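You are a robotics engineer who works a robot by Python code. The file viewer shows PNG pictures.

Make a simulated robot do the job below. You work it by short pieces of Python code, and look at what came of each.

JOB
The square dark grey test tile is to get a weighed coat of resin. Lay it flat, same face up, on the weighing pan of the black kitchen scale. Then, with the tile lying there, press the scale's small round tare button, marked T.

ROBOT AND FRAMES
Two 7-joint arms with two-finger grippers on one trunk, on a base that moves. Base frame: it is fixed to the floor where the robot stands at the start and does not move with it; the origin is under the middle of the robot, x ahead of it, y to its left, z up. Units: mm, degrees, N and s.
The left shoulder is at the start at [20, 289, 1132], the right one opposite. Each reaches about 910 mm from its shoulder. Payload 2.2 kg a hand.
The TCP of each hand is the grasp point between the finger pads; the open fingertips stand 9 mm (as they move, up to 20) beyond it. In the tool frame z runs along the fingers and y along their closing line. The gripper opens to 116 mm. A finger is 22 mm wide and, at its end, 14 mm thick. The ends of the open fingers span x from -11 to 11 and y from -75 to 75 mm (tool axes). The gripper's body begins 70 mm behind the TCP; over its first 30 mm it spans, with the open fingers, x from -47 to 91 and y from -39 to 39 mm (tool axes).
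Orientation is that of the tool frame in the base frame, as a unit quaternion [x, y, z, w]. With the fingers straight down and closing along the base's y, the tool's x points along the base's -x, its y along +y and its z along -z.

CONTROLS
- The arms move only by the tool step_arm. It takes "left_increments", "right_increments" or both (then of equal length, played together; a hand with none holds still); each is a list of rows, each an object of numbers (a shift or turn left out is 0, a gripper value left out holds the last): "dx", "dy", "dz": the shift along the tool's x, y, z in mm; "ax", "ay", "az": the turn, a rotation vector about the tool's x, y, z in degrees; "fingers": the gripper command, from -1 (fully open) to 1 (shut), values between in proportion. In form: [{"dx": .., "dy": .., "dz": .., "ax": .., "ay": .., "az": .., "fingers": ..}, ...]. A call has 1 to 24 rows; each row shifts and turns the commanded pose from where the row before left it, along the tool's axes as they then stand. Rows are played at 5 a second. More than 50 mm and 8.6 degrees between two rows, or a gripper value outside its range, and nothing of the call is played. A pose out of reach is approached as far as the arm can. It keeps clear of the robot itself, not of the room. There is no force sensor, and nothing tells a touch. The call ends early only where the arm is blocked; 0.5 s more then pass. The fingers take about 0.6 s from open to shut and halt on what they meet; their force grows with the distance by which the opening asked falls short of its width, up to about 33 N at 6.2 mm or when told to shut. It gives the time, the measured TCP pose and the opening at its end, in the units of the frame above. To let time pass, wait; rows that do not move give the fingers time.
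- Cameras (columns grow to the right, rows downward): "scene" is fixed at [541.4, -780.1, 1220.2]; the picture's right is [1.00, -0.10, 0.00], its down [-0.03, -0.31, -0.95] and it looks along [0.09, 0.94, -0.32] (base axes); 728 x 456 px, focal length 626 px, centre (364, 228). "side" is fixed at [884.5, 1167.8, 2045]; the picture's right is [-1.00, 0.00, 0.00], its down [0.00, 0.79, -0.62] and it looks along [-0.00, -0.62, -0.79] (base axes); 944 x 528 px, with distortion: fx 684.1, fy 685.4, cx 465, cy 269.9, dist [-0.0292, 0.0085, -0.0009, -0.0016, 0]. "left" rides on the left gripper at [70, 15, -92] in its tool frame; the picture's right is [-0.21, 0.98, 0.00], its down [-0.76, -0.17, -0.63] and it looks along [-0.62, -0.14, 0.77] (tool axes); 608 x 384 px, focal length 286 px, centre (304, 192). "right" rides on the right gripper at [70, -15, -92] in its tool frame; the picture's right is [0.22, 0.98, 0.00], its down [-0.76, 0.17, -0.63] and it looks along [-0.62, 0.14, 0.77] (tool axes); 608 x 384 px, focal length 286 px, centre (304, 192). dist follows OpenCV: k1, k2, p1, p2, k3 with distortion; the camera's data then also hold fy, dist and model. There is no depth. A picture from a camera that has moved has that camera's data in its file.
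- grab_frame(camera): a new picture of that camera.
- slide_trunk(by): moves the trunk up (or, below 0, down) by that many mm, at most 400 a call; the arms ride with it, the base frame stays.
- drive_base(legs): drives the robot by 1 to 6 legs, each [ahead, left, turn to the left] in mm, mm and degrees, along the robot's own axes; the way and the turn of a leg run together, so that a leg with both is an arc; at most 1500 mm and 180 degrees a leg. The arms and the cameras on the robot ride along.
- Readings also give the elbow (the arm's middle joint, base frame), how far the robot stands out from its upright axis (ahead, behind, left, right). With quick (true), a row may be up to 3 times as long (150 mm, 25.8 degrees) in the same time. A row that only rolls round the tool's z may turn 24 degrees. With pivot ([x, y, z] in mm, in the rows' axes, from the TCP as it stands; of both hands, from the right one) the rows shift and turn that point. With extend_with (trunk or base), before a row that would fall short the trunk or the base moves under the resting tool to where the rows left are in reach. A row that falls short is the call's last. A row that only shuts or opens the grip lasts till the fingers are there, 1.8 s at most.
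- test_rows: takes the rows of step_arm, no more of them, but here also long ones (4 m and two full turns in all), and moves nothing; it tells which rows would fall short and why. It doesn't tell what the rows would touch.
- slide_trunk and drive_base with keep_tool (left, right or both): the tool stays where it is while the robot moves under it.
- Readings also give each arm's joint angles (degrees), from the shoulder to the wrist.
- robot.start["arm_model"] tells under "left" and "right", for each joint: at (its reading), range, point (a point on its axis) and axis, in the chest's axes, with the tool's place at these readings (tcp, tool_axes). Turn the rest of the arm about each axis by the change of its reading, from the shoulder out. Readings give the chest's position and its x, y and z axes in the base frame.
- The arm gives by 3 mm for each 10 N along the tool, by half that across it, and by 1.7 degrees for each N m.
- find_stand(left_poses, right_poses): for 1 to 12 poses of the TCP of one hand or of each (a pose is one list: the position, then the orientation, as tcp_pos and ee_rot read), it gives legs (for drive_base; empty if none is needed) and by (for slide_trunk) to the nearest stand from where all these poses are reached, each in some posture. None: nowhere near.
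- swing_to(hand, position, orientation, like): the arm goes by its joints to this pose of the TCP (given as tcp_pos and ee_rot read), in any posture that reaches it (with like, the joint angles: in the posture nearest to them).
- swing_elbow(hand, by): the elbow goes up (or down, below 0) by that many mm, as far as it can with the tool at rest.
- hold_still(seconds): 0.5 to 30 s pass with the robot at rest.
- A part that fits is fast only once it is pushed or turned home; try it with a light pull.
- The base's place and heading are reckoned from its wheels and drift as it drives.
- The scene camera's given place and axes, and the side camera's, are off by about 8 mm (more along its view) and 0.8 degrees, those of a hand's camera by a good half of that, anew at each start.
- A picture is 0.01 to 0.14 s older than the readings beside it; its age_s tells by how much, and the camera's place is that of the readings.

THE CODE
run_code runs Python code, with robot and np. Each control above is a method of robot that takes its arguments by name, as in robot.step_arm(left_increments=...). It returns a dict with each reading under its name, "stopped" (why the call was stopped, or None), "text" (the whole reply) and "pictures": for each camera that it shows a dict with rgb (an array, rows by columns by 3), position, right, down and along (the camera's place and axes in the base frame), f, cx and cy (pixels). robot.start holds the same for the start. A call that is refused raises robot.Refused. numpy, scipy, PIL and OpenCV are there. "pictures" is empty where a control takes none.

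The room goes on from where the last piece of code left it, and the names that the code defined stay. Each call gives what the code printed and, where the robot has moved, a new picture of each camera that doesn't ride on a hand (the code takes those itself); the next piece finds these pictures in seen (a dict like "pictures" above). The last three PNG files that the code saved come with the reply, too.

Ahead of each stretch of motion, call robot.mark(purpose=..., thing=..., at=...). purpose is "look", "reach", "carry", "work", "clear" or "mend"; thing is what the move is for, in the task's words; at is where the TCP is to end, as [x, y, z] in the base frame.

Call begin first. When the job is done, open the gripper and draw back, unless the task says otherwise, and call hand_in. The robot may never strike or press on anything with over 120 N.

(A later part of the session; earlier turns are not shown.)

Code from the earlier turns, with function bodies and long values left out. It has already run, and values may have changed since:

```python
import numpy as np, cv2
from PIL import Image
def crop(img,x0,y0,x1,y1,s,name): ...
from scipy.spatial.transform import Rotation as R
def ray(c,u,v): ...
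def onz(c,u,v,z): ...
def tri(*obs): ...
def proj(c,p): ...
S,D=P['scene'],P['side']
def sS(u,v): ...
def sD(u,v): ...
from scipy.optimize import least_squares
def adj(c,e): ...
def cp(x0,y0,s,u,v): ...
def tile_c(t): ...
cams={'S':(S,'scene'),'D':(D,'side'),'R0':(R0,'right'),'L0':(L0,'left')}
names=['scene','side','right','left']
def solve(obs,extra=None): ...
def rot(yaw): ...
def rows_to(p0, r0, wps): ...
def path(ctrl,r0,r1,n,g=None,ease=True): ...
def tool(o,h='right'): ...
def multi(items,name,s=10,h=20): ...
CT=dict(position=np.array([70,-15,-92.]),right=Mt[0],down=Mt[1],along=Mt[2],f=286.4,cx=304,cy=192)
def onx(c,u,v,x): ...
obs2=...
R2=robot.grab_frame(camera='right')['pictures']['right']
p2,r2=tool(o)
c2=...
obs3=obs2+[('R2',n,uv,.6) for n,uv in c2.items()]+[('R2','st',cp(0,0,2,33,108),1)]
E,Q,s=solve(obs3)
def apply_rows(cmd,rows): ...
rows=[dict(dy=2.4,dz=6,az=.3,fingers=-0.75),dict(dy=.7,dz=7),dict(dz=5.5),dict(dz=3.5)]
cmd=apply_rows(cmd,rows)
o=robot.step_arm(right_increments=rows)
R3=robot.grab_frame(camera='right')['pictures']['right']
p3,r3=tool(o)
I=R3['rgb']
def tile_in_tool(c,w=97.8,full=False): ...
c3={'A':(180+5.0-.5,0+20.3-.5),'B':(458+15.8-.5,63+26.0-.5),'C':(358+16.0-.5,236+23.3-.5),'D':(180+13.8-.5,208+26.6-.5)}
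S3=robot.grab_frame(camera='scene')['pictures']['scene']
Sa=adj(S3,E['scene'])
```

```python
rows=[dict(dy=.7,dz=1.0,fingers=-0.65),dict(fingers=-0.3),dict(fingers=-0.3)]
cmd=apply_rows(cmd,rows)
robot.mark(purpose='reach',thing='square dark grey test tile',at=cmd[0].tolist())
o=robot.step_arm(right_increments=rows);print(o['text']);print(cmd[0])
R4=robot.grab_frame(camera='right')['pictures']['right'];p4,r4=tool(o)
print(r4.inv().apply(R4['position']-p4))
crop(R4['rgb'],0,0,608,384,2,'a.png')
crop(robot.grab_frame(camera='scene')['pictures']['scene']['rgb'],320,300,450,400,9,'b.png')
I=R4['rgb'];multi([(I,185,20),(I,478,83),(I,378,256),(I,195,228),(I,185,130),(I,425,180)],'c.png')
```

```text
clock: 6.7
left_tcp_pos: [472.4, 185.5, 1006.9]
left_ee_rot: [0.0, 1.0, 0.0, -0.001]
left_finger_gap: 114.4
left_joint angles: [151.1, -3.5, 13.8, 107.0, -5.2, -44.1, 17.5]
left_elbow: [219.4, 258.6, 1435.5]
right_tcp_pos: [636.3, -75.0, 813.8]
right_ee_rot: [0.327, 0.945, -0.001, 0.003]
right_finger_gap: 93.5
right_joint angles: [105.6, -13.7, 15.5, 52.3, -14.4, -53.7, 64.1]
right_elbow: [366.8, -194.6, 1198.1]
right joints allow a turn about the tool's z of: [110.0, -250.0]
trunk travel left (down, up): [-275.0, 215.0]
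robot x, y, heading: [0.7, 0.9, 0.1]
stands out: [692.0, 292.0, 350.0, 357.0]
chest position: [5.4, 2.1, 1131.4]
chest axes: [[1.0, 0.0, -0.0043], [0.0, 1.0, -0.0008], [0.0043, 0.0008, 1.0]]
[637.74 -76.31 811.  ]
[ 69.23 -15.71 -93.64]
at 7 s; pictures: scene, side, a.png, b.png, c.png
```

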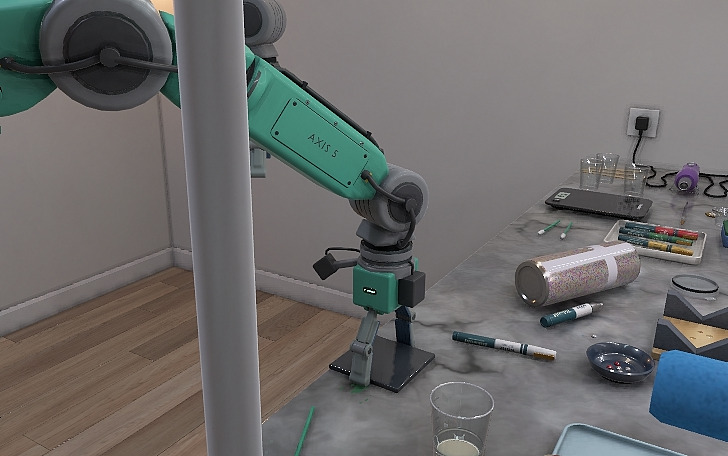

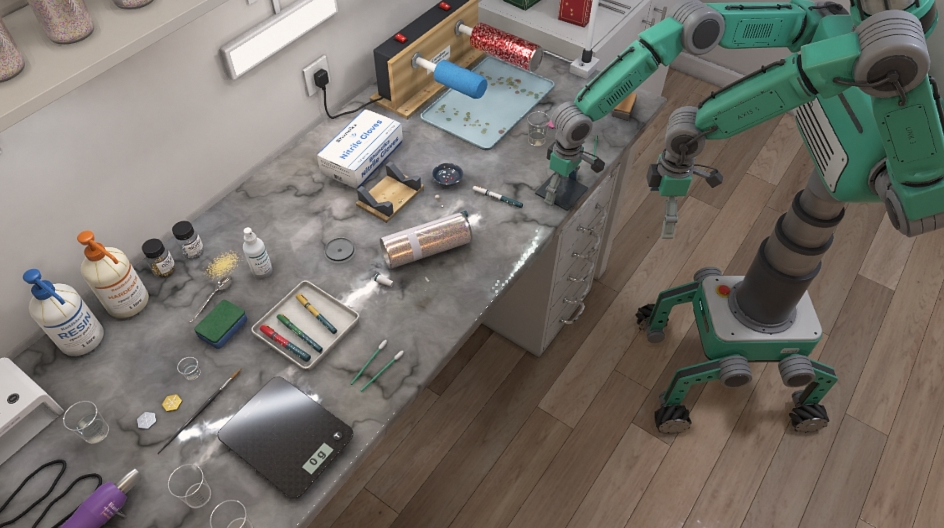

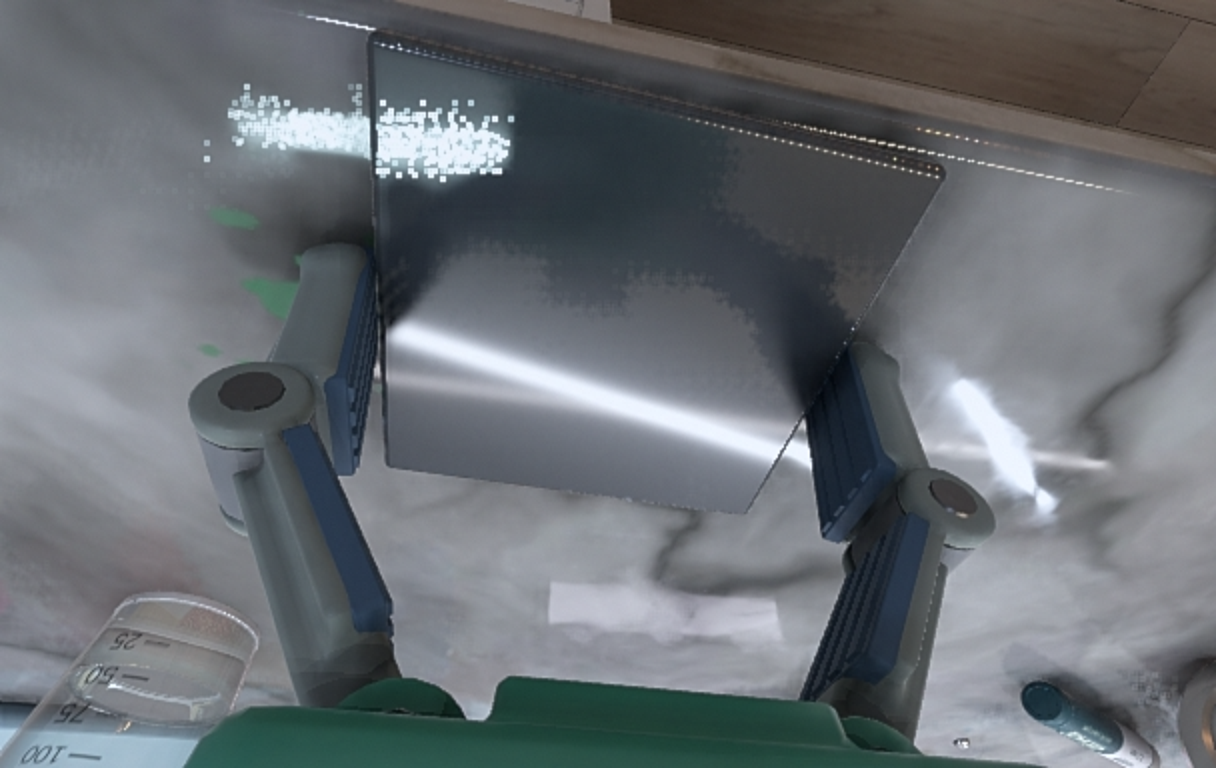

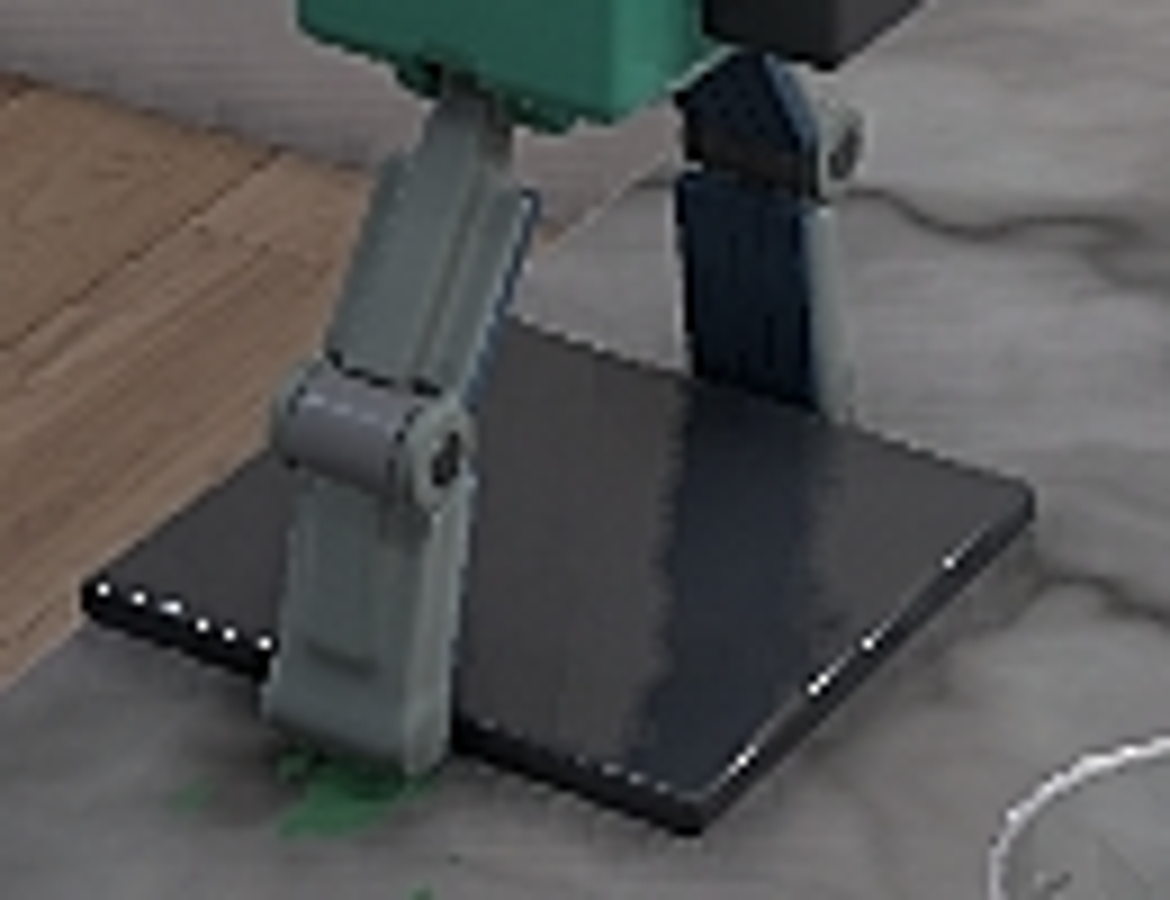

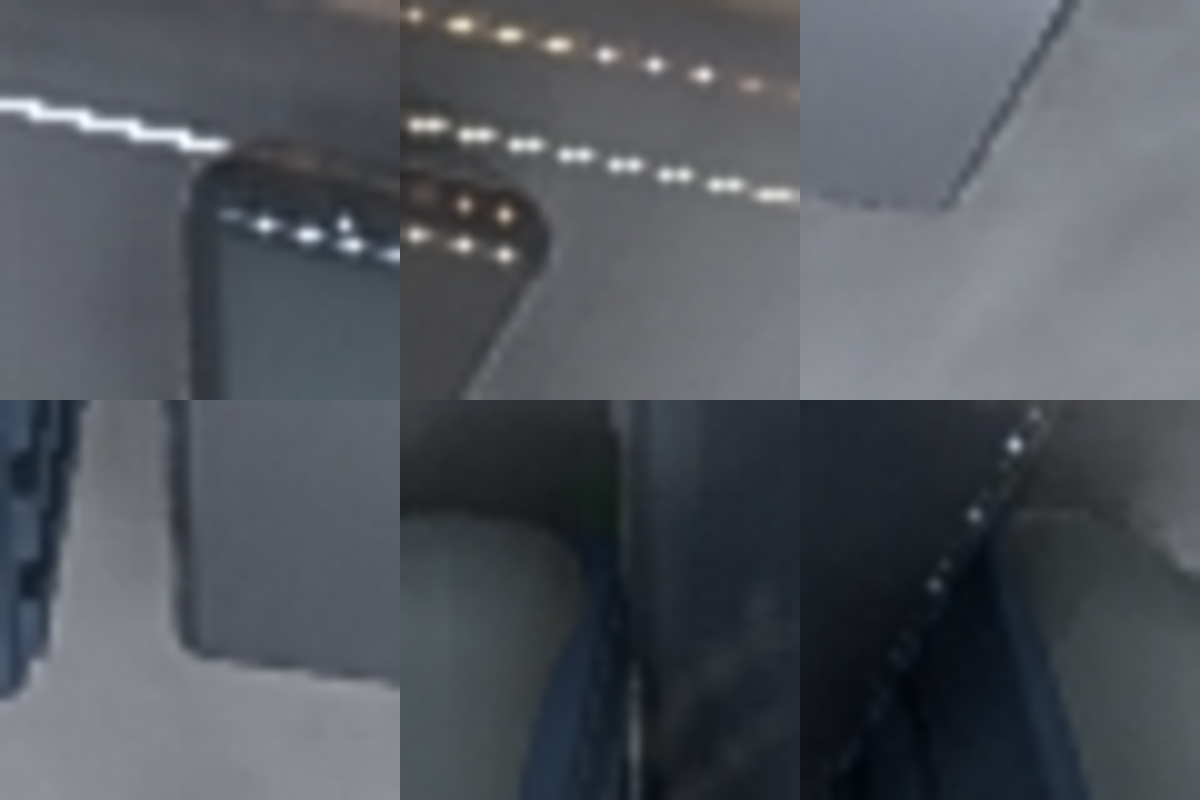

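```python
c4={'A':(165+20.2-.5,0+20.3-.5),'B':(458+13.6-.5,63+26.0-.5),'C':(358+14.7-.5,236+21.2-.5),'D':(175+19.3-.5,208+25.7-.5)}
print(tile_in_tool(c4,full=True))
rows=[dict(dz=-3),dict(dz=-7),dict(dz=-10),dict(dz=-6)]
cmd=apply_rows(cmd,rows)
robot.mark(purpose='carry',thing='square dark grey test tile',at=cmd[0].tolist())
o=robot.step_arm(right_increments=rows);print(o['text']);print(cmd[0])
R5=robot.grab_frame(camera='right')['pictures']['right'];p5,r5=tool(o)
crop(R5['rgb'],0,0,608,384,2,'a.png')
crop(robot.grab_frame(camera='scene')['pictures']['scene']['rgb'],320,290,450,390,9,'b.png')
I=R5['rgb'];multi([(I,185,20),(I,478,83),(I,378,256),(I,195,228),(I,185,130),(I,425,180)],'c.png')
```

```text
(array([-0.99,  1.54,  9.57, -0.02,  0.62,  0.4 ]), array([ 0.17,  0.48,  0.35, -0.55, -0.55,  0.2 , -0.31, -0.19]))
clock: 8.0
left_tcp_pos: [472.7, 185.4, 1006.9]
left_ee_rot: [0.0, 1.0, 0.0, -0.001]
left_finger_gap: 114.4
left_joint angles: [151.2, -3.5, 13.8, 107.1, -5.2, -44.1, 17.5]
left_elbow: [223.5, 260.0, 1437.1]
right_tcp_pos: [636.8, -76.5, 839.3]
right_ee_rot: [0.328, 0.945, -0.002, 0.003]
right_finger_gap: 93.5
right_joint angles: [108.7, -13.5, 16.0, 54.0, -13.8, -55.0, 64.0]
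right_elbow: [363.1, -194.9, 1219.7]
right joints allow a turn about the tool's z of: [110.0, -250.0]
trunk travel left (down, up): [-275.0, 215.0]
robot x, y, heading: [0.7, 0.9, 0.1]
stands out: [692.0, 292.0, 350.0, 357.0]
chest position: [6.0, 1.9, 1131.4]
chest axes: [[1.0, 0.0, -0.0048], [0.0, 1.0, -0.0007], [0.0048, 0.0007, 1.0]]
[637.74 -76.31 837.  ]
at 8 s; pictures: scene, side, a.png, b.png, c.png
```

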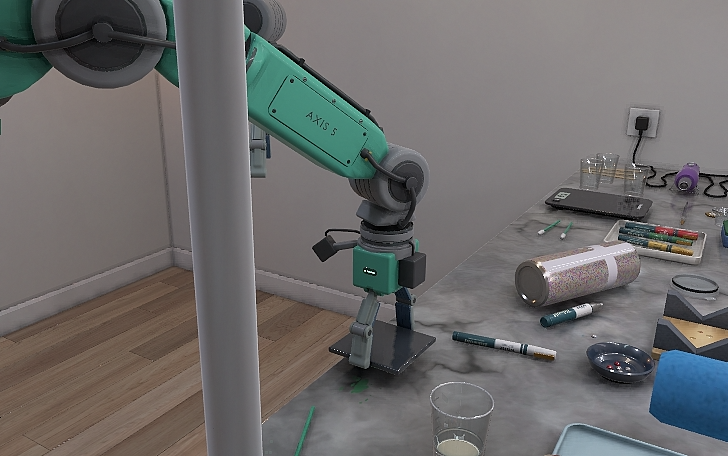

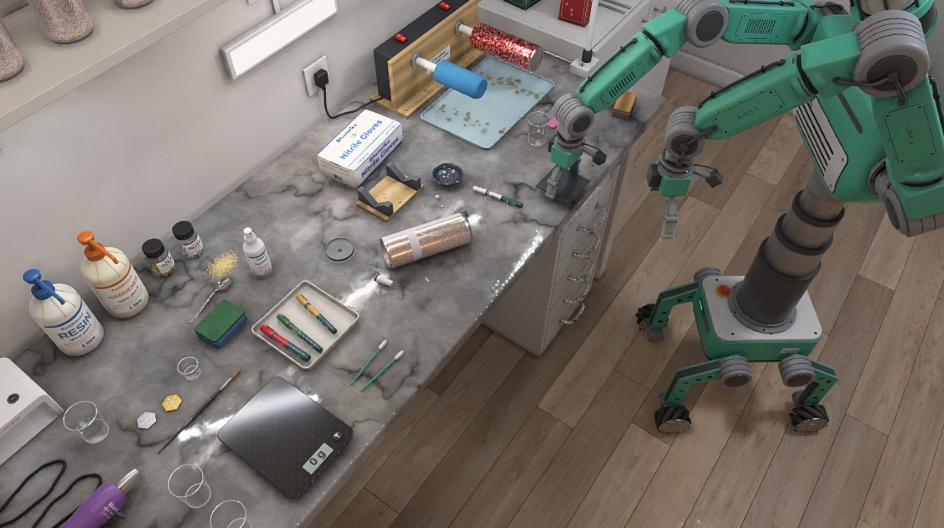

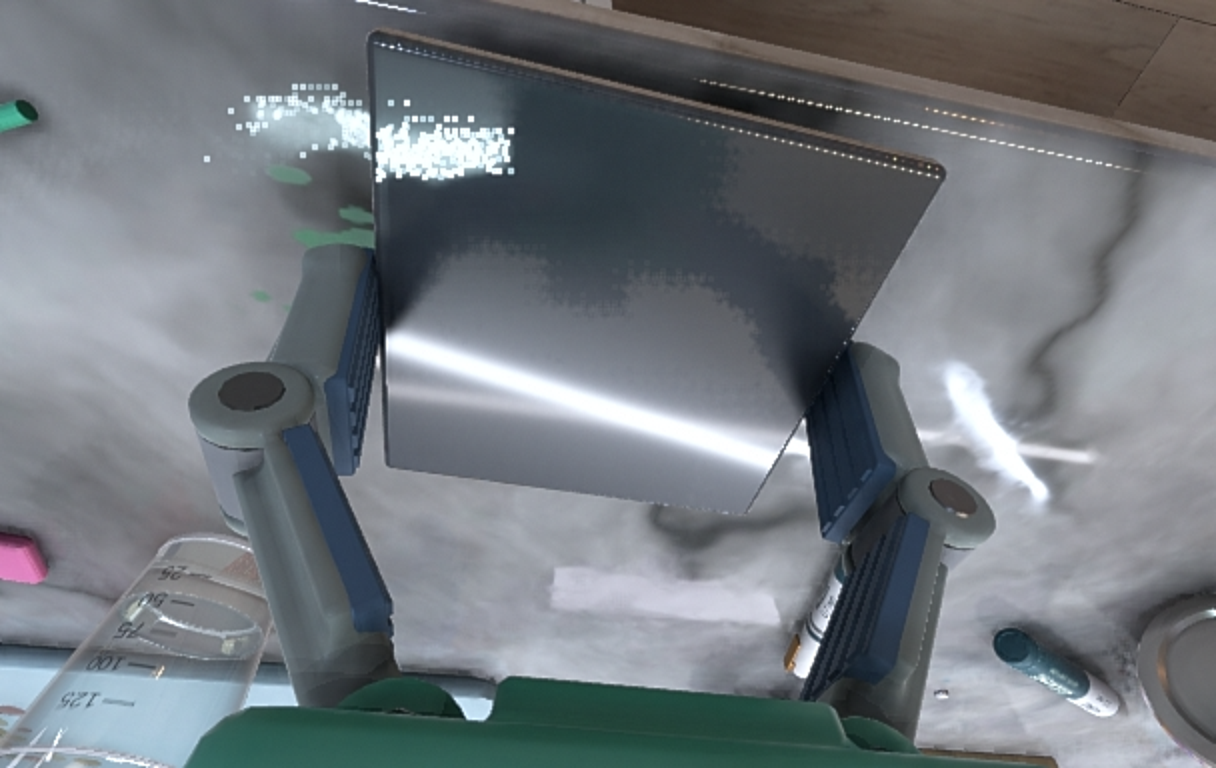

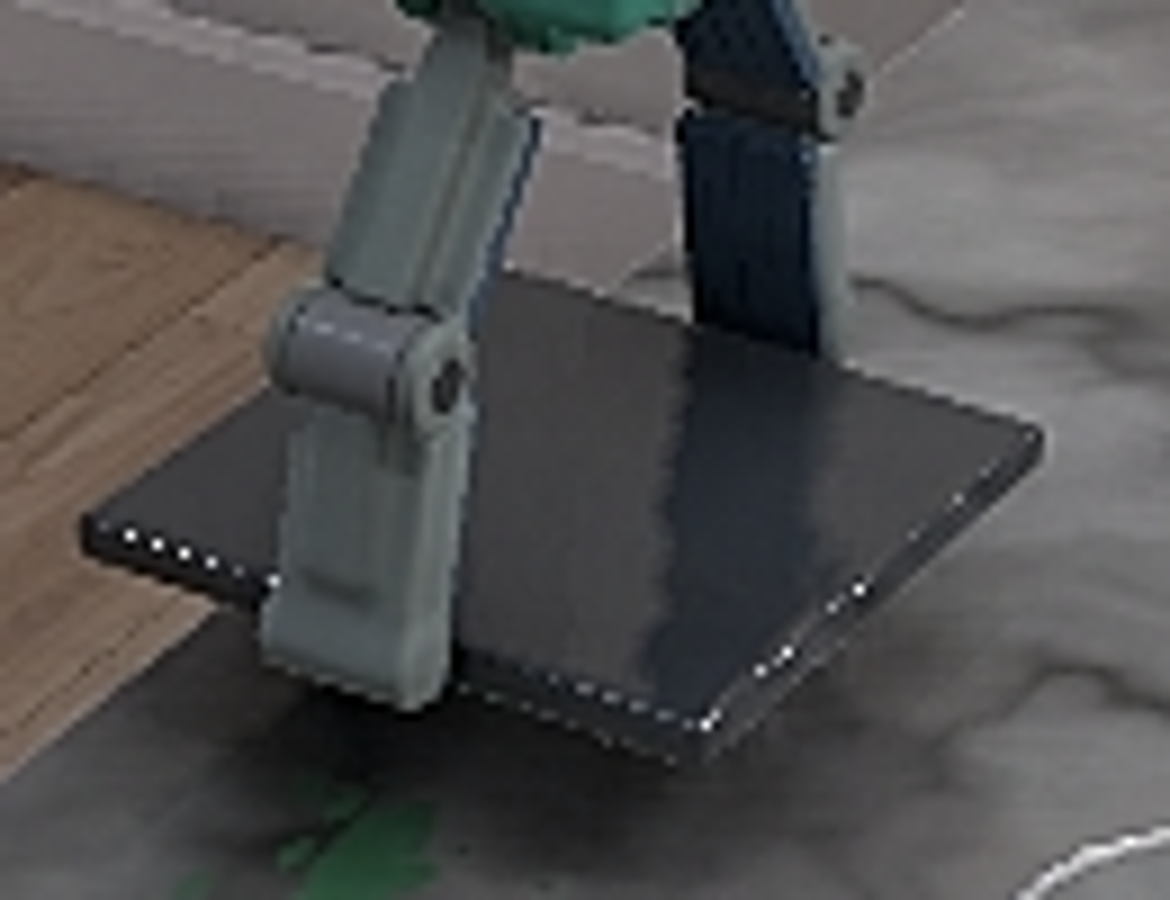

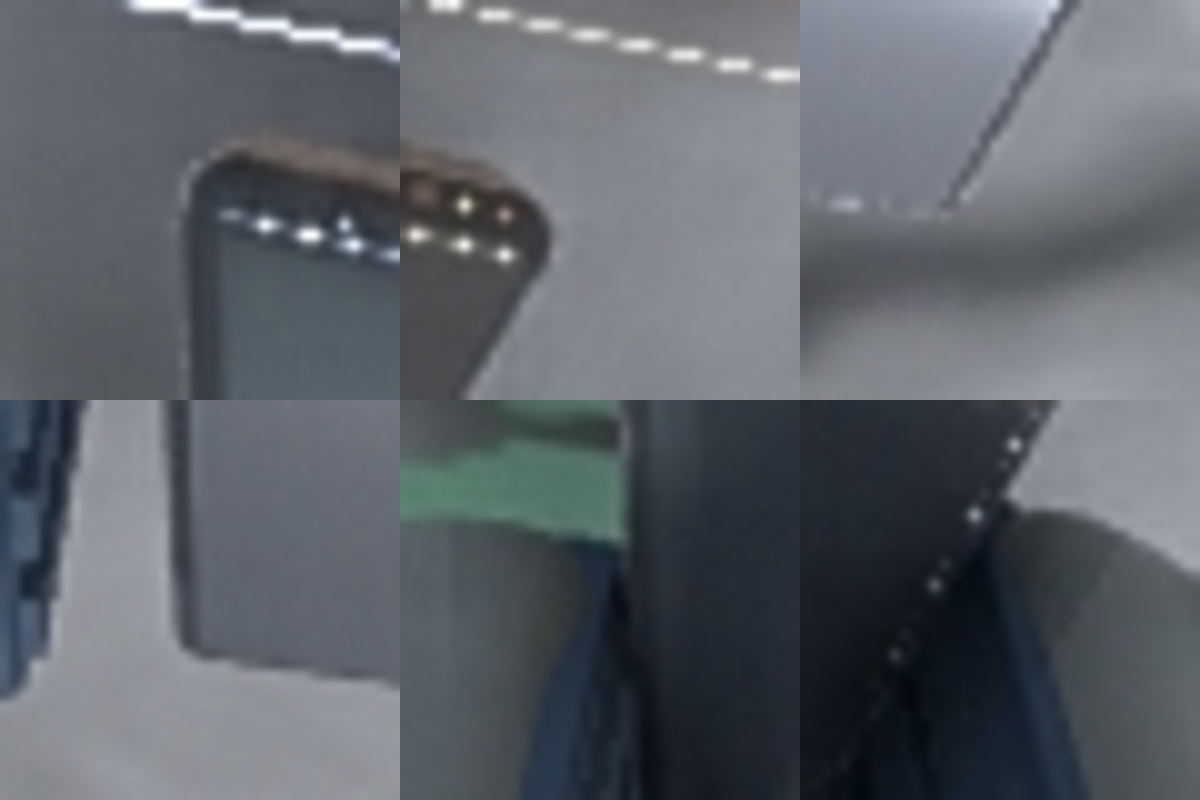

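```python
Da=adj(D,E['side']);Sa=adj(S,E['scene'])
print({k:v for k,v in Q.items()})
zs=np.mean([Q[k][2] for k in ('d1','d2','d3','d4')]);print('scale top',zs)
def line(a,b): return [onz(Da,*cp(200,360,6,*a),zs)[:2],onz(Da,*cp(200,360,6,*b),zs)[:2]]
def inter(l,m):
    t=np.linalg.solve(np.c_[l[1]-l[0],m[0]-m[1]],m[0]-l[0]);return l[0]+t[0]*(l[1]-l[0])
back=line((430,113),(122,418));right_=line((505,115),(895,402));front=line((905,480),(610,805));left_=line((128,487),(515,805))
K=[inter(front,right_),inter(front,left_),inter(back,left_),inter(back,right_)];print(K,[np.linalg.norm(K[i]-K[i-1]) for i in range(4)])
ctr=np.mean(K,0);fw=(K[2]+K[3]-K[0]-K[1]);fw/=np.linalg.norm(fw);lf=np.array([-fw[1],fw[0]]);print(ctr,np.degrees(np.arctan2(fw[1],fw[0])))
for k in ('btn','d1','d2','d3','d4'): print(k,(Q[k][:2]-ctr)@fw,(Q[k][:2]-ctr)@lf)
print('tumbler end',tri((Sa,532,283),(Da,468,228)),'far',tri((Sa,632,262),(Da,384,254)))
print('cups',tri((Sa,591,160),(Da,228,517)),tri((Sa,636,167),(Da,186,482)))
```

```text
{'A': array([566.72, -85.92, 807.56]), 'B': array([626.82,  -9.  , 807.56]), 'C': array([703.74, -69.1 , 807.56]), 'D': array([ 643.64, -146.02,  807.56]), 'btn': array([1130.54,  597.68,  819.86]), 'd1': array([1135.59,  624.59,  815.38]), 'd2': array([1154.93,  610.11,  816.3 ]), 'd3': array([1190.56,  660.81,  817.38]), 'd4': array([1170.42,  675.16,  817.58]), 's1': array([1097.33,  491.96,  802.29]), 's2': array([1118.17,  476.46,  801.88]), 'st': array([ 545.26, -168.14,  804.81])}
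scale top 816.6574587448101
[array([1093.58,  590.91]), array([1194.41,  725.22]), array([1369.64,  596.02]), array([1271.23,  459.78])] [np.float64(220.79805032166502), np.float64(167.9464598293487), np.float64(217.70719290974813), np.float64(168.06028209635573)]
[1232.22  592.98] -36.418117343449474
btn -84.61120305240175 -56.58016509813706
d1 -96.52134681997298 -31.924961801076957
d2 -72.35971787953768 -32.1003236335474
d3 -73.7867231865986 29.857104864273715
d4 -98.51259262665971 29.447915047092533
tumbler end (array([879.27,  78.22, 837.06]), [np.float64(4.360168008348509), np.float64(4.360168008348469)]) far (array([1075.45,  153.22,  834.95]), [np.float64(6.810612720698643), np.float64(6.810612720698535)])
cups (array([1289.18,  773.62,  873.74]), [np.float64(0.5975915547546343), np.float64(0.5975915547546781)]) (array([1379.09,  709.83,  868.28]), [np.float64(0.22751549955538783), np.float64(0.2275154995550022)])
at 8 s; pictures: none, as the robot has not moved
```

```python
goal=np.array([637.7,-76.3,918.]);rg=rot(-36.5)
rows=rows_to(cmd[0],cmd[1],path([cmd[0],goal],cmd[1],rg,5))
robot.mark(purpose='carry',thing='square dark grey test tile',at=[1246.7,582.3,920])
o=robot.step_arm(right_increments=rows);print(o['stopped'],o['right_tcp_pos'],o['right_finger_gap'])
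if o['stopped'] is None and 91<o['right_finger_gap']<96:
    o=robot.drive_base(legs=[[611,658,0]]);print(o['text'])
R6=robot.grab_frame(camera='right')['pictures']['right'];p6,r6=tool(o)
crop(R6['rgb'],0,0,608,384,2,'a.png')
```

```text
None [637.3, -75.1, 919.7] 93.5
clock: 14.7
left_tcp_pos: [1074.4, 827.4, 1006.2]
left_ee_rot: [0.002, 1.0, 0.0, 0.0]
left_finger_gap: 114.4
left_joint angles: [151.2, -3.5, 13.8, 107.1, -5.2, -44.1, 17.5]
left_elbow: [826.7, 903.0, 1435.1]
right_tcp_pos: [1236.4, 564.8, 920.0]
right_ee_rot: [0.317, 0.949, -0.001, -0.001]
right_finger_gap: 93.5
right_joint angles: [116.9, -12.4, 18.0, 56.0, -12.1, -61.1, 61.6]
right_elbow: [948.9, 442.0, 1268.9]
trunk travel left (down, up): [-276.0, 214.0]
robot x, y, heading: [603.4, 643.1, -0.2]
stands out: [691.0, 310.0, 350.0, 356.0]
chest position: [607.2, 645.4, 1132.1]
chest axes: [[1.0, -0.0054, -0.0048], [0.0054, 1.0, -0.0007], [0.0048, 0.0007, 1.0]]
at 15 s; pictures: scene, side, a.png
```

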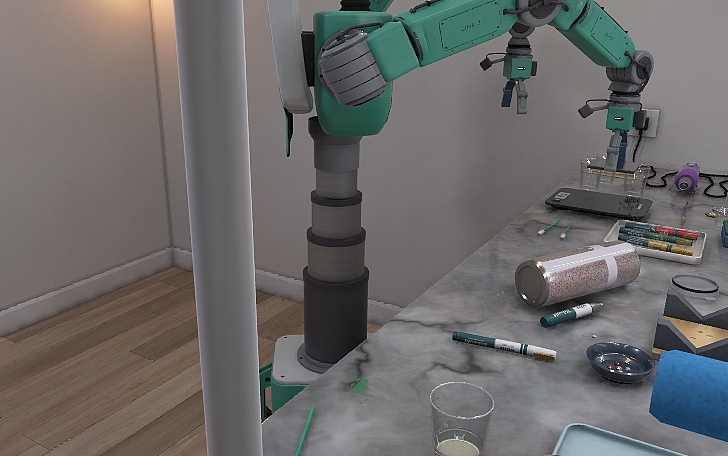

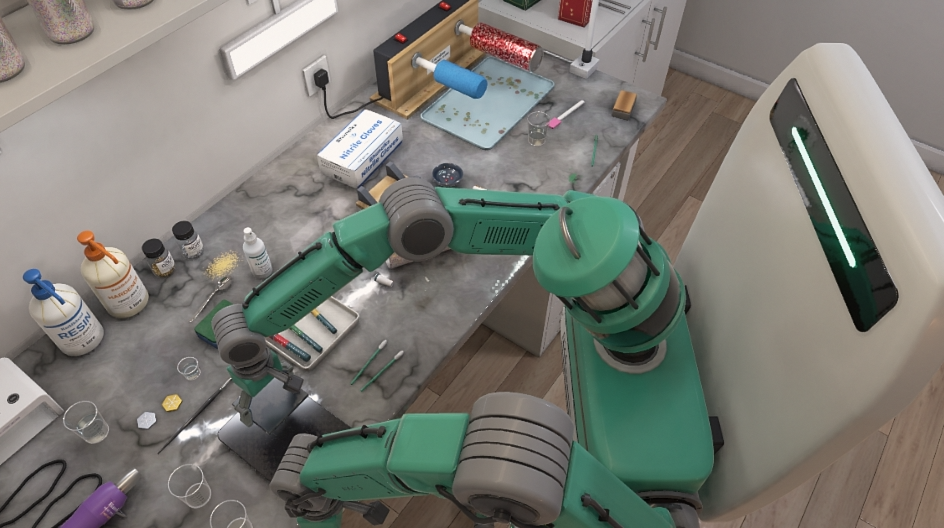

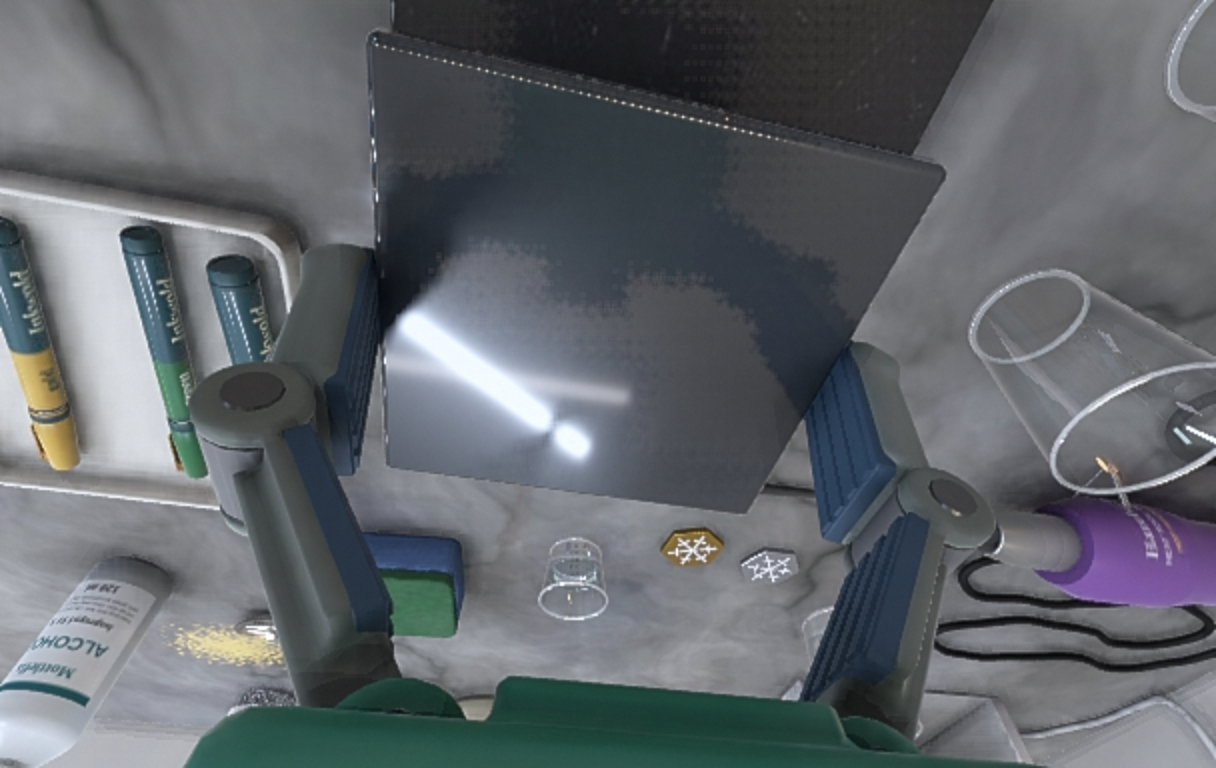

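```python
L6=robot.grab_frame(camera='left')['pictures']['left']
o6=o
def draw(c,pts,name,s=2,box=None,polys=()):
    img=c['rgb'];x0,y0,x1,y1=box or (0,0,img.shape[1],img.shape[0])
    im=np.array(Image.fromarray(img[y0:y1,x0:x1]).resize(((x1-x0)*s,(y1-y0)*s),Image.BICUBIC))
    tp=lambda p:tuple(int(round(v)) for v in (proj(c,p)+.5-[x0,y0])*s)
    for p in pts: cv2.circle(im,tp(p),3,(255,0,0),1)
    for pl in polys:
        for i in range(len(pl)): cv2.line(im,tp(pl[i-1]),tp(pl[i]),(255,255,0),1)
    Image.fromarray(im).save(name)
K3=[np.r_[k,zs] for k in K]
ch=[onz(Da,172,402,804),onz(Da,146.5,420,804)]
draw(adj(L6,E['left']),[Q[k] for k in ('btn','d1','d2','d3','d4','s1','s2')],'a.png',polys=[K3])
draw(adj(R6,E['right']),ch,'b.png',polys=[K3])
S6=robot.grab_frame(camera='scene')['pictures']['scene']
T6=[p6+r6.apply([a*48.9,b*48.9,8.6]) for a,b in ((1,1),(1,-1),(-1,-1),(-1,1))]
draw(adj(S6,E['scene']),T6,'c.png',s=7,box=(530,100,690,230))
```

```text
at 15 s; pictures: a.png, b.png, c.png
```

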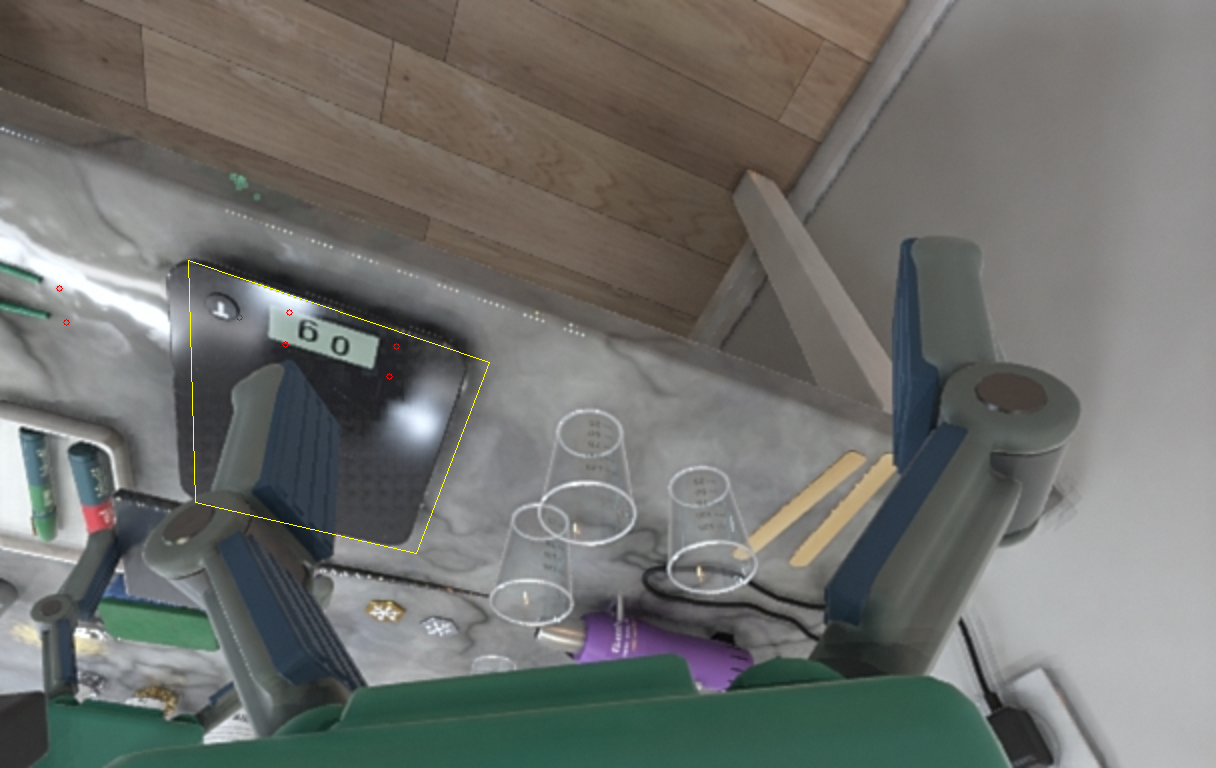

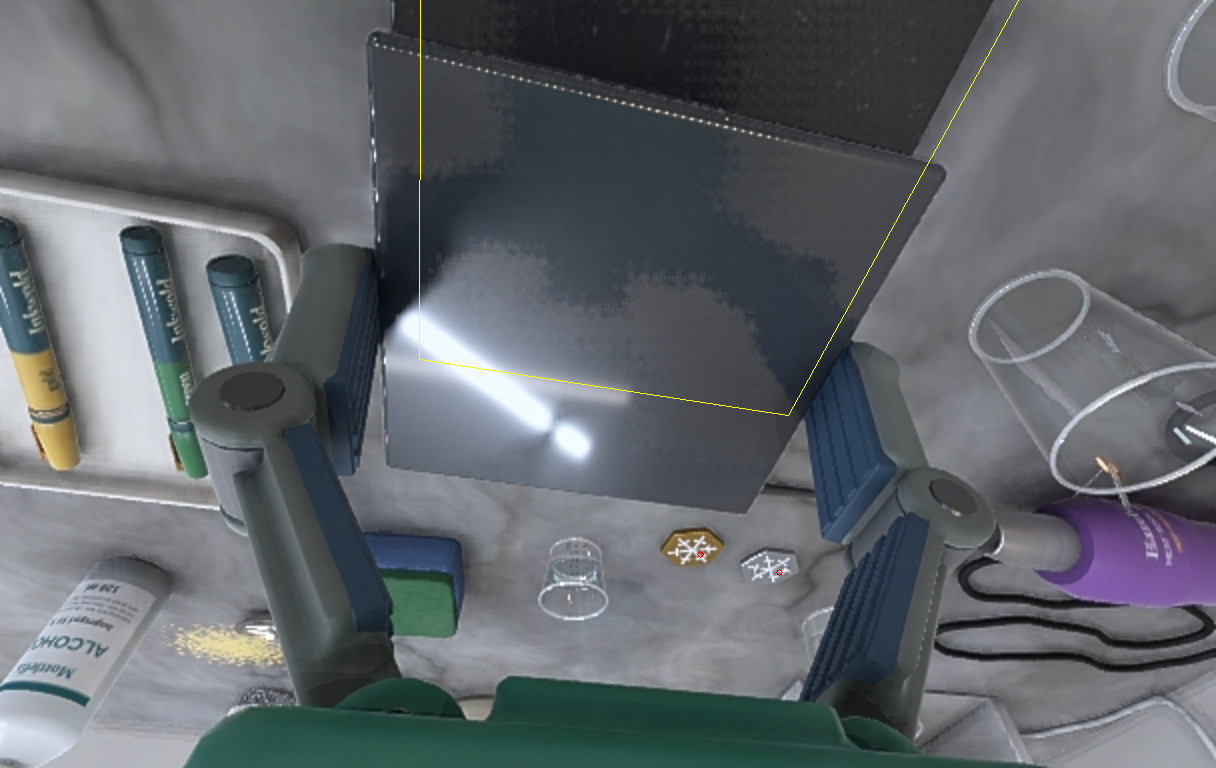

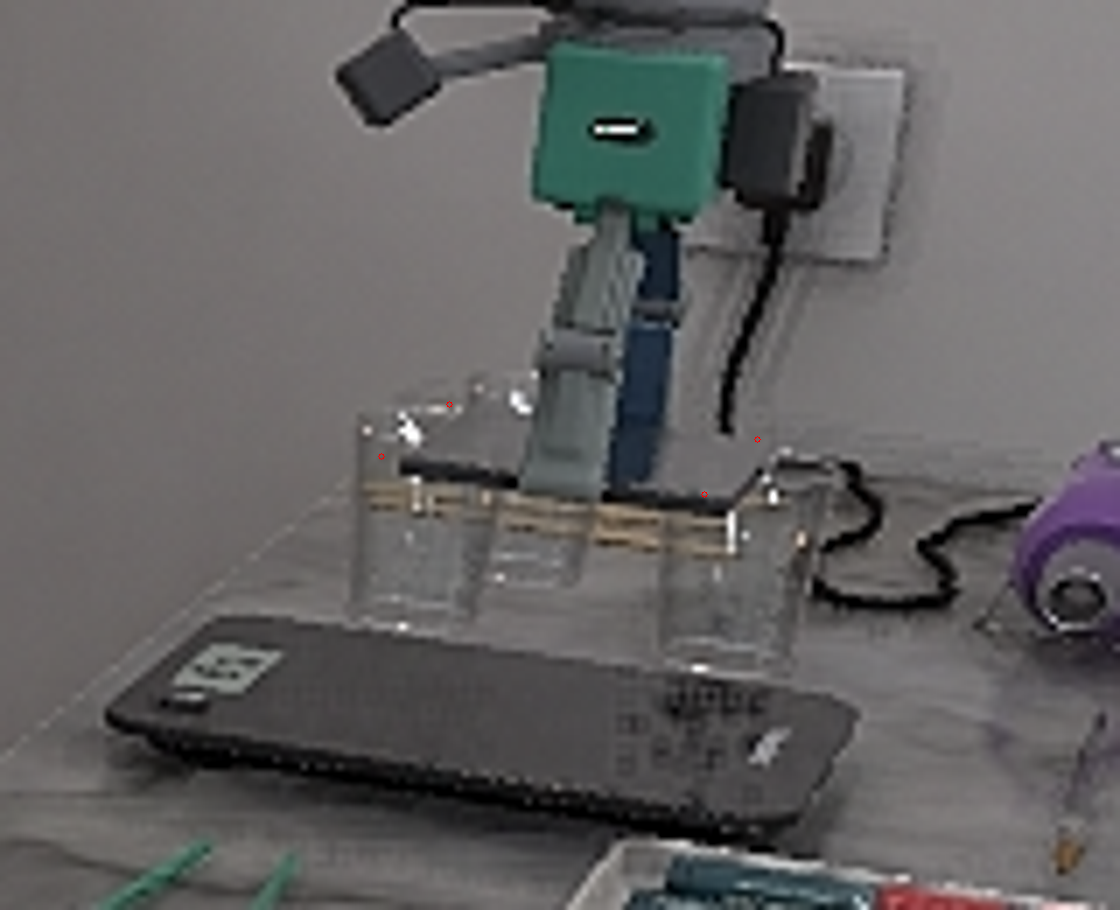

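```python
crop(L6['rgb'],70,115,250,215,7,'a.png')
multi([(L6['rgb'],20,148),(L6['rgb'],205,308),(R6['rgb'],346,274),(R6['rgb'],385,283),(D['rgb'],160,411),(D['rgb'],337,436)],'b.png')
multi([(R6['rgb'],196,15),(R6['rgb'],490,18),(R6['rgb'],462,66),(S6['rgb'],595,166),(S6['rgb'],635,170),(S['rgb'],562,197)],'c.png')
```

```text
at 15 s; pictures: a.png, b.png, c.png
```

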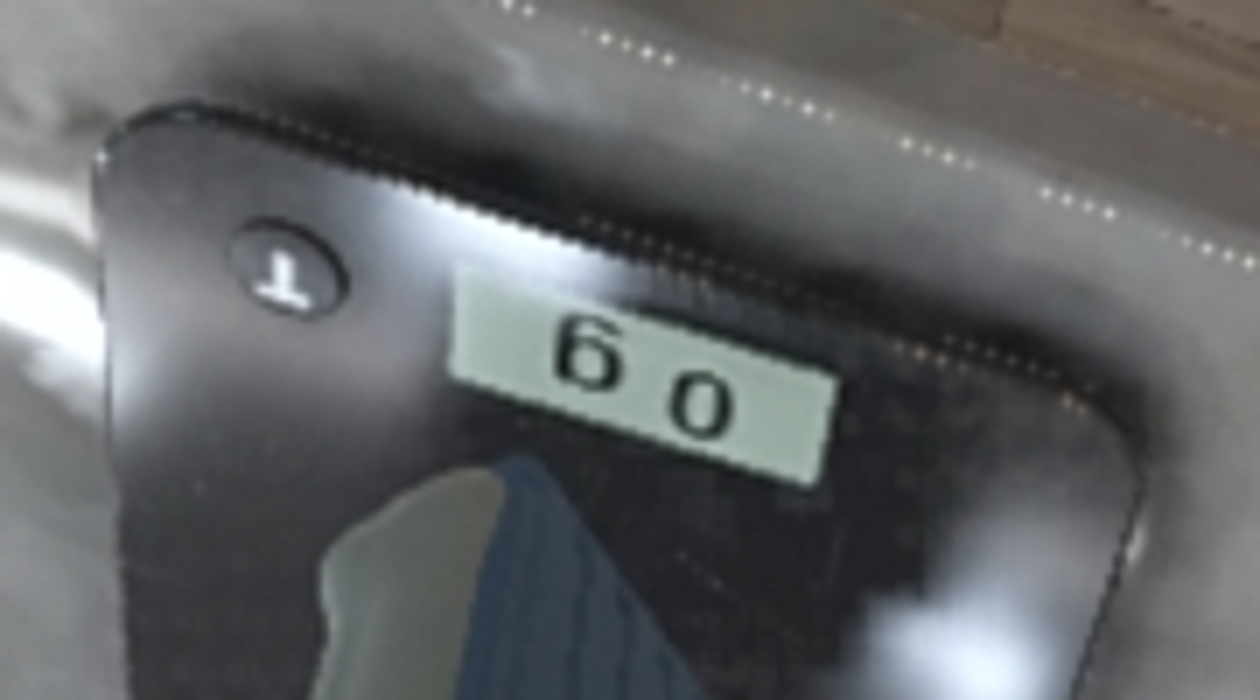

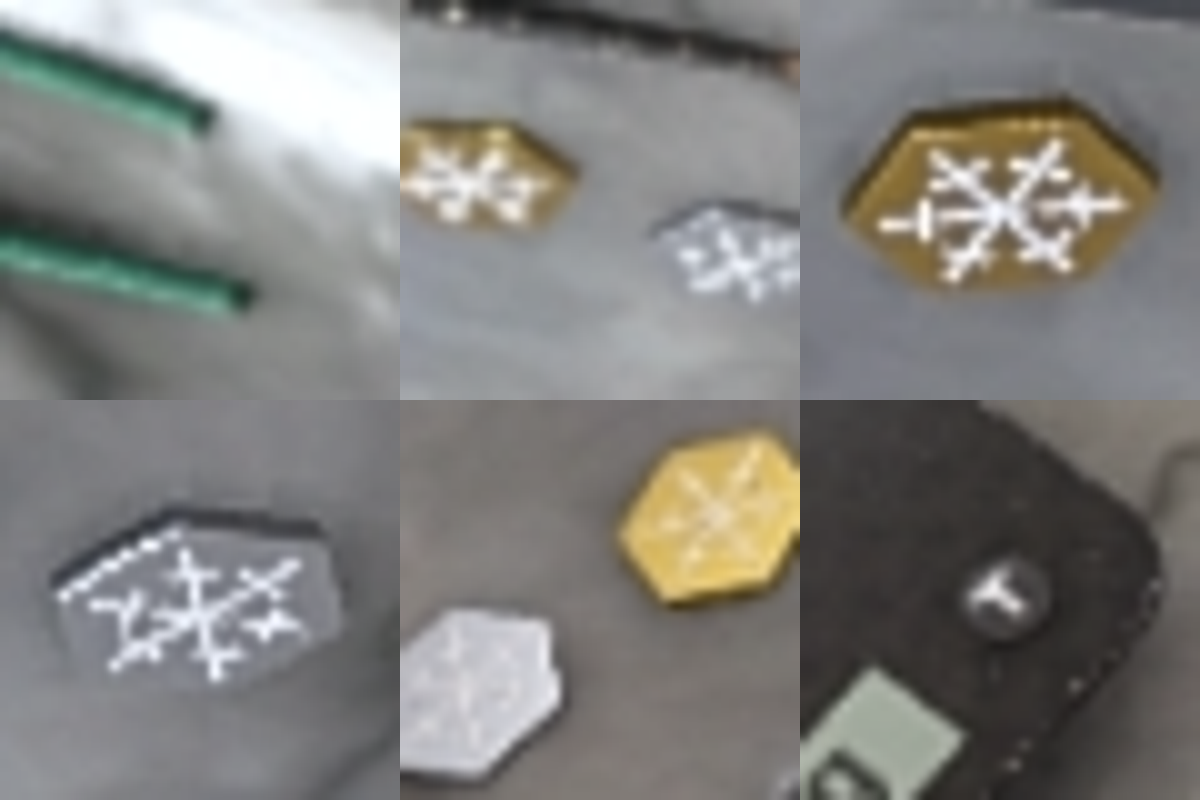

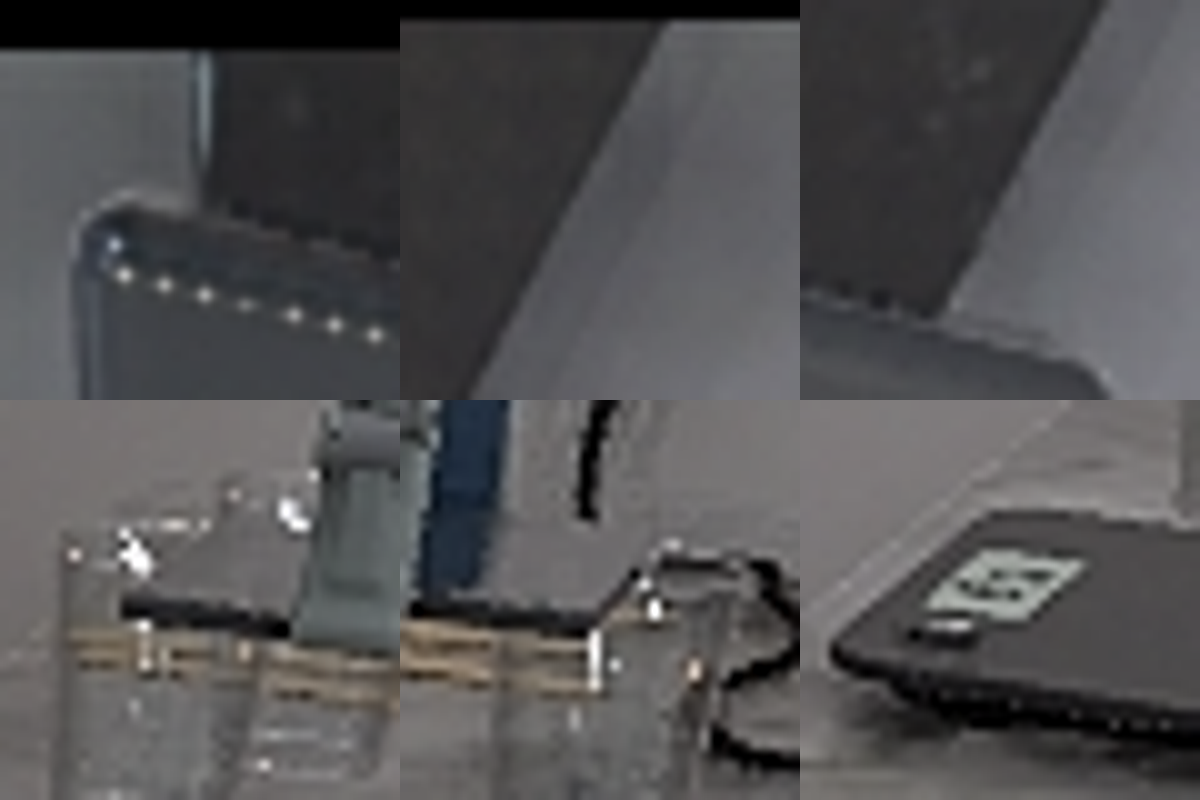

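```python
cams.update(R3=(R3,'right'),R6=(R6,'right'),L6=(L6,'left'),S6=(S6,'scene'))
after={'R6','L6'}
ob=obs3+[('R3',n,uv,.6) for n,uv in c3.items()]
ob=[q for q in ob if not (q[0]=='D' and q[1]=='btn')]+[('D','btn',(317+20.3-.5,416+19.6-.5),.5)]
for n,a in dict(btn=(284,275),d1=(456,262),d2=(447,376),d3=(814,491),d4=(839,380)).items(): ob.append(('L6',n,cp(70,115,7,*a),.5))
ob+=[('L6','s1',(0+20.5-.5,128+12-.5),.7),('L6','s2',(0+24.3-.5,128+29.6-.5),.7),('L6','g',(185+6.8-.5,288+18.3-.5),.5),('L6','w',(185+34-.5,288+26-.5),.5),
 ('R6','g',(326+20.2-.5,254+21.2-.5),.5),('R6','w',(365+20-.5,263+21.3-.5),.5),('D','g',(140+31.6-.5,391+11.4-.5),.5),('D','w',(140+6.5-.5,391+29-.5),.5)]
ob+=[('R6','h'+n,uv,.6) for n,uv in c4.items()]+[('S6','hA',(575+12.3-.5,146+19.3-.5),.6),('S6','hD',(615+19.5-.5,150+21.3-.5),.6)]
# points on the scale's top edges: (camera, side, pixel)
edge=[('D','back',cp(200,360,6,430,113)),('D','back',cp(200,360,6,122,418)),('D','right',cp(200,360,6,505,115)),('D','right',cp(200,360,6,895,402)),('D','front',cp(200,360,6,905,480)),('D','front',cp(200,360,6,610,805)),('D','left',cp(200,360,6,128,487)),('D','left',cp(200,360,6,515,805)),
 ('R6','right',(176+20.3-.5,-5+6-.5)),('R6','left',(470+27-.5,-2+2-.5)),('R6','left',(442+14.5-.5,46+31-.5)),
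 ('L6','right',cp(70,115,7,100,250)),('L6','right',cp(70,115,7,128,690)),('L6','front',cp(70,115,7,400,185)),('L6','front',cp(70,115,7,960,362)),('L6','left',cp(70,115,7,1085,690)),('L6','back',cp(0,0,2,360,538))]
def drifted(c,d):
    r=R.from_euler('z',d[2],degrees=True);b=np.array([603,643,0]);e=dict(c)
    e['position']=r.apply(c['position']-b)+b+[d[0],d[1],0]
    for k in ('right','down','along'): e[k]=r.apply(c[k])
    return e
def solve2(ob,edge):
    used=sorted({q[0] for q in ob}|{q[0] for q in edge});hc=[k for k in used if k[0] in 'RL']
    pts=sorted({q[1] for q in ob}-set('ABCD')-{'h'+n for n in 'ABCD'}-{'p'+n for n in 'ABCD'})
    p0=[tri(*[(cams[q[0]][0],*q[2]) for q in ob if q[1]==n])[0] for n in pts]
    x0=np.r_[np.zeros(24),[635,-78,807,-38,98],[0,0,0],[1240,570,911,-36.5],[1232,593,816,-36.4,219,168],[1247,582,822,-36],np.zeros(6*len(hc)),np.ravel(p0)]
    n0=46+6*len(hc)
    def un(x):
        E={n:x[6*i:6*i+6] for i,n in enumerate(names)};Q=tile_c(x[24:29]);Q.update({'h'+k:v for k,v in tile_c([*x[32:36],x[28]]).items()});Q.update({'p'+k:v for k,v in tile_c([*x[42:46],x[28]]).items()})
        Q.update({n:x[n0+3*i:n0+3+3*i] for i,n in enumerate(pts)});C={}
        for k in used:
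            c,n=cams[k];e=E[n]+(x[46+6*hc.index(k):52+6*hc.index(k)] if k in hc else 0);c=adj(c,e);C[k]=drifted(c,x[29:32]) if k in after else c
        return E,Q,C
    def f(x):
        E,Q,C=un(x)
        r=[(proj(C[k],Q[n])-uv)/s_ for k,n,uv,s_ in ob]
        cx,cy,cz,a,Ln,W=x[36:42];fw=np.array([np.cos(np.radians(a)),np.sin(np.radians(a))]);lf=np.array([-fw[1],fw[0]])
        for k,sd_,uv in edge:
            q=onz(C[k],*uv,cz)[:2]-[cx,cy];r.append([dict(back=q@fw-Ln/2,front=q@fw+Ln/2,left=q@lf-W/2,right=q@lf+W/2)[sd_]/1.2])
        r.append([(Q[k][2]-cz-.3)/.3 for k in ('d1','d2','d3','d4')]);r.append([(Q['g'][2]-Q['w'][2])/.5,(Q['s1'][2]-Q['s2'][2])/.5])
        r+=[E['scene']/[5,5,8,.5,.5,.5],E['side']/[5,5,8,.5,.5,.5],E['right']/[3,3,4,.3,.3,.3],E['left']/[3,3,4,.3,.3,.3],x[46:n0]/np.tile([.7,.7,.7,.15,.15,.15],len(hc)),(x[42:46]-x0[42:46])/100]
        return np.concatenate(r)
    s=least_squares(f,x0);sdv=np.sqrt(np.diag(np.linalg.inv(s.jac.T@s.jac)));E,Q,C=un(s.x);cov=np.linalg.inv(s.jac.T@s.jac)
    print('cost',s.cost,'n',len(s.fun)-len(x0));print('tile0',s.x[24:29],'drift',s.x[29:32],sdv[29:32]);print('held',s.x[32:36],'scale',s.x[36:42],'placed',s.x[42:46])
    print('held top - scale top',s.x[34]-s.x[38],np.sqrt(cov[34,34]+cov[38,38]-2*cov[34,38]),'scale top - tile0 top',s.x[38]-s.x[26])
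    return E,Q,C,s
E,Q,C,s=solve2(ob,edge);print(E);print(Q)
print([(q[0],q[1],np.round(v,1)) for q,v in zip(ob,s.fun[:2*len(ob)].reshape(-1,2)) if abs(v).max()>1.3]);print(s.fun[2*len(ob):2*len(ob)+len(edge)])
```

```text
cost 19.69396164815865 n 109
tile0 [635.92 -77.82 807.21 -37.89  98.14] drift [ 6.09  5.21 -0.08] [3.09 4.24 0.26]
held [1245.1   568.39  912.18  -36.76] scale [1230.83  593.44  818.56  -36.23  217.51  168.  ] placed [1247.  582.  822.  -36.]
held top - scale top 93.61781085359974 1.1723338229994746 scale top - tile0 top 11.348336671724155
{'scene': array([ 1.44,  2.2 ,  5.59,  0.02,  0.03, -0.67]), 'side': array([-1.68, -1.59,  2.34,  0.43,  0.06,  0.07]), 'right': array([-3.01, -0.29, -1.82, -0.29,  0.29,  0.11]), 'left': array([ 3.22, -0.91, -2.02, -0.09, -0.03,  0.08])}
{'A': array([567.06, -86.41, 807.21]), 'B': array([627.33,  -8.96, 807.21]), 'C': array([704.78, -69.23, 807.21]), 'D': array([ 644.51, -146.68,  807.21]), 'hA': array([1176.43,  558.44,  912.18]), 'hB': array([1235.15,  637.06,  912.18]), 'hC': array([1313.78,  578.34,  912.18]), 'hD': array([1255.05,  499.71,  912.18]), 'pA': array([1178.46,  571.14,  822.  ]), 'pB': array([1236.14,  650.54,  822.  ]), 'pC': array([1315.54,  592.86,  822.  ]), 'pD': array([1257.86,  513.46,  822.  ]), 'btn': array([1129.69,  598.1 ,  821.04]), 'd1': array([1134.44,  625.07,  818.81]), 'd2': array([1153.98,  610.5 ,  818.84]), 'd3': array([1189.89,  659.89,  818.93]), 'd4': array([1169.42,  674.9 ,  818.89]), 'g': array([1475.02,  519.34,  806.14]), 's1': array([1096.82,  492.49,  803.47]), 's2': array([1117.77,  477.07,  803.44]), 'st': array([ 545.79, -169.03,  804.57]), 'w': array([1514.88,  558.1 ,  806.06])}
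[('R6', 'hC', array([-0.7,  1.3]))]
[ 0.84 -0.04  0.01  0.42 -0.83  0.37 -0.49 -0.14  0.27 -0.02  0.09 -0.43
 -0.28  0.85 -0.39  0.56 -0.79]
at 15 s; pictures: none, as the robot has not moved
```

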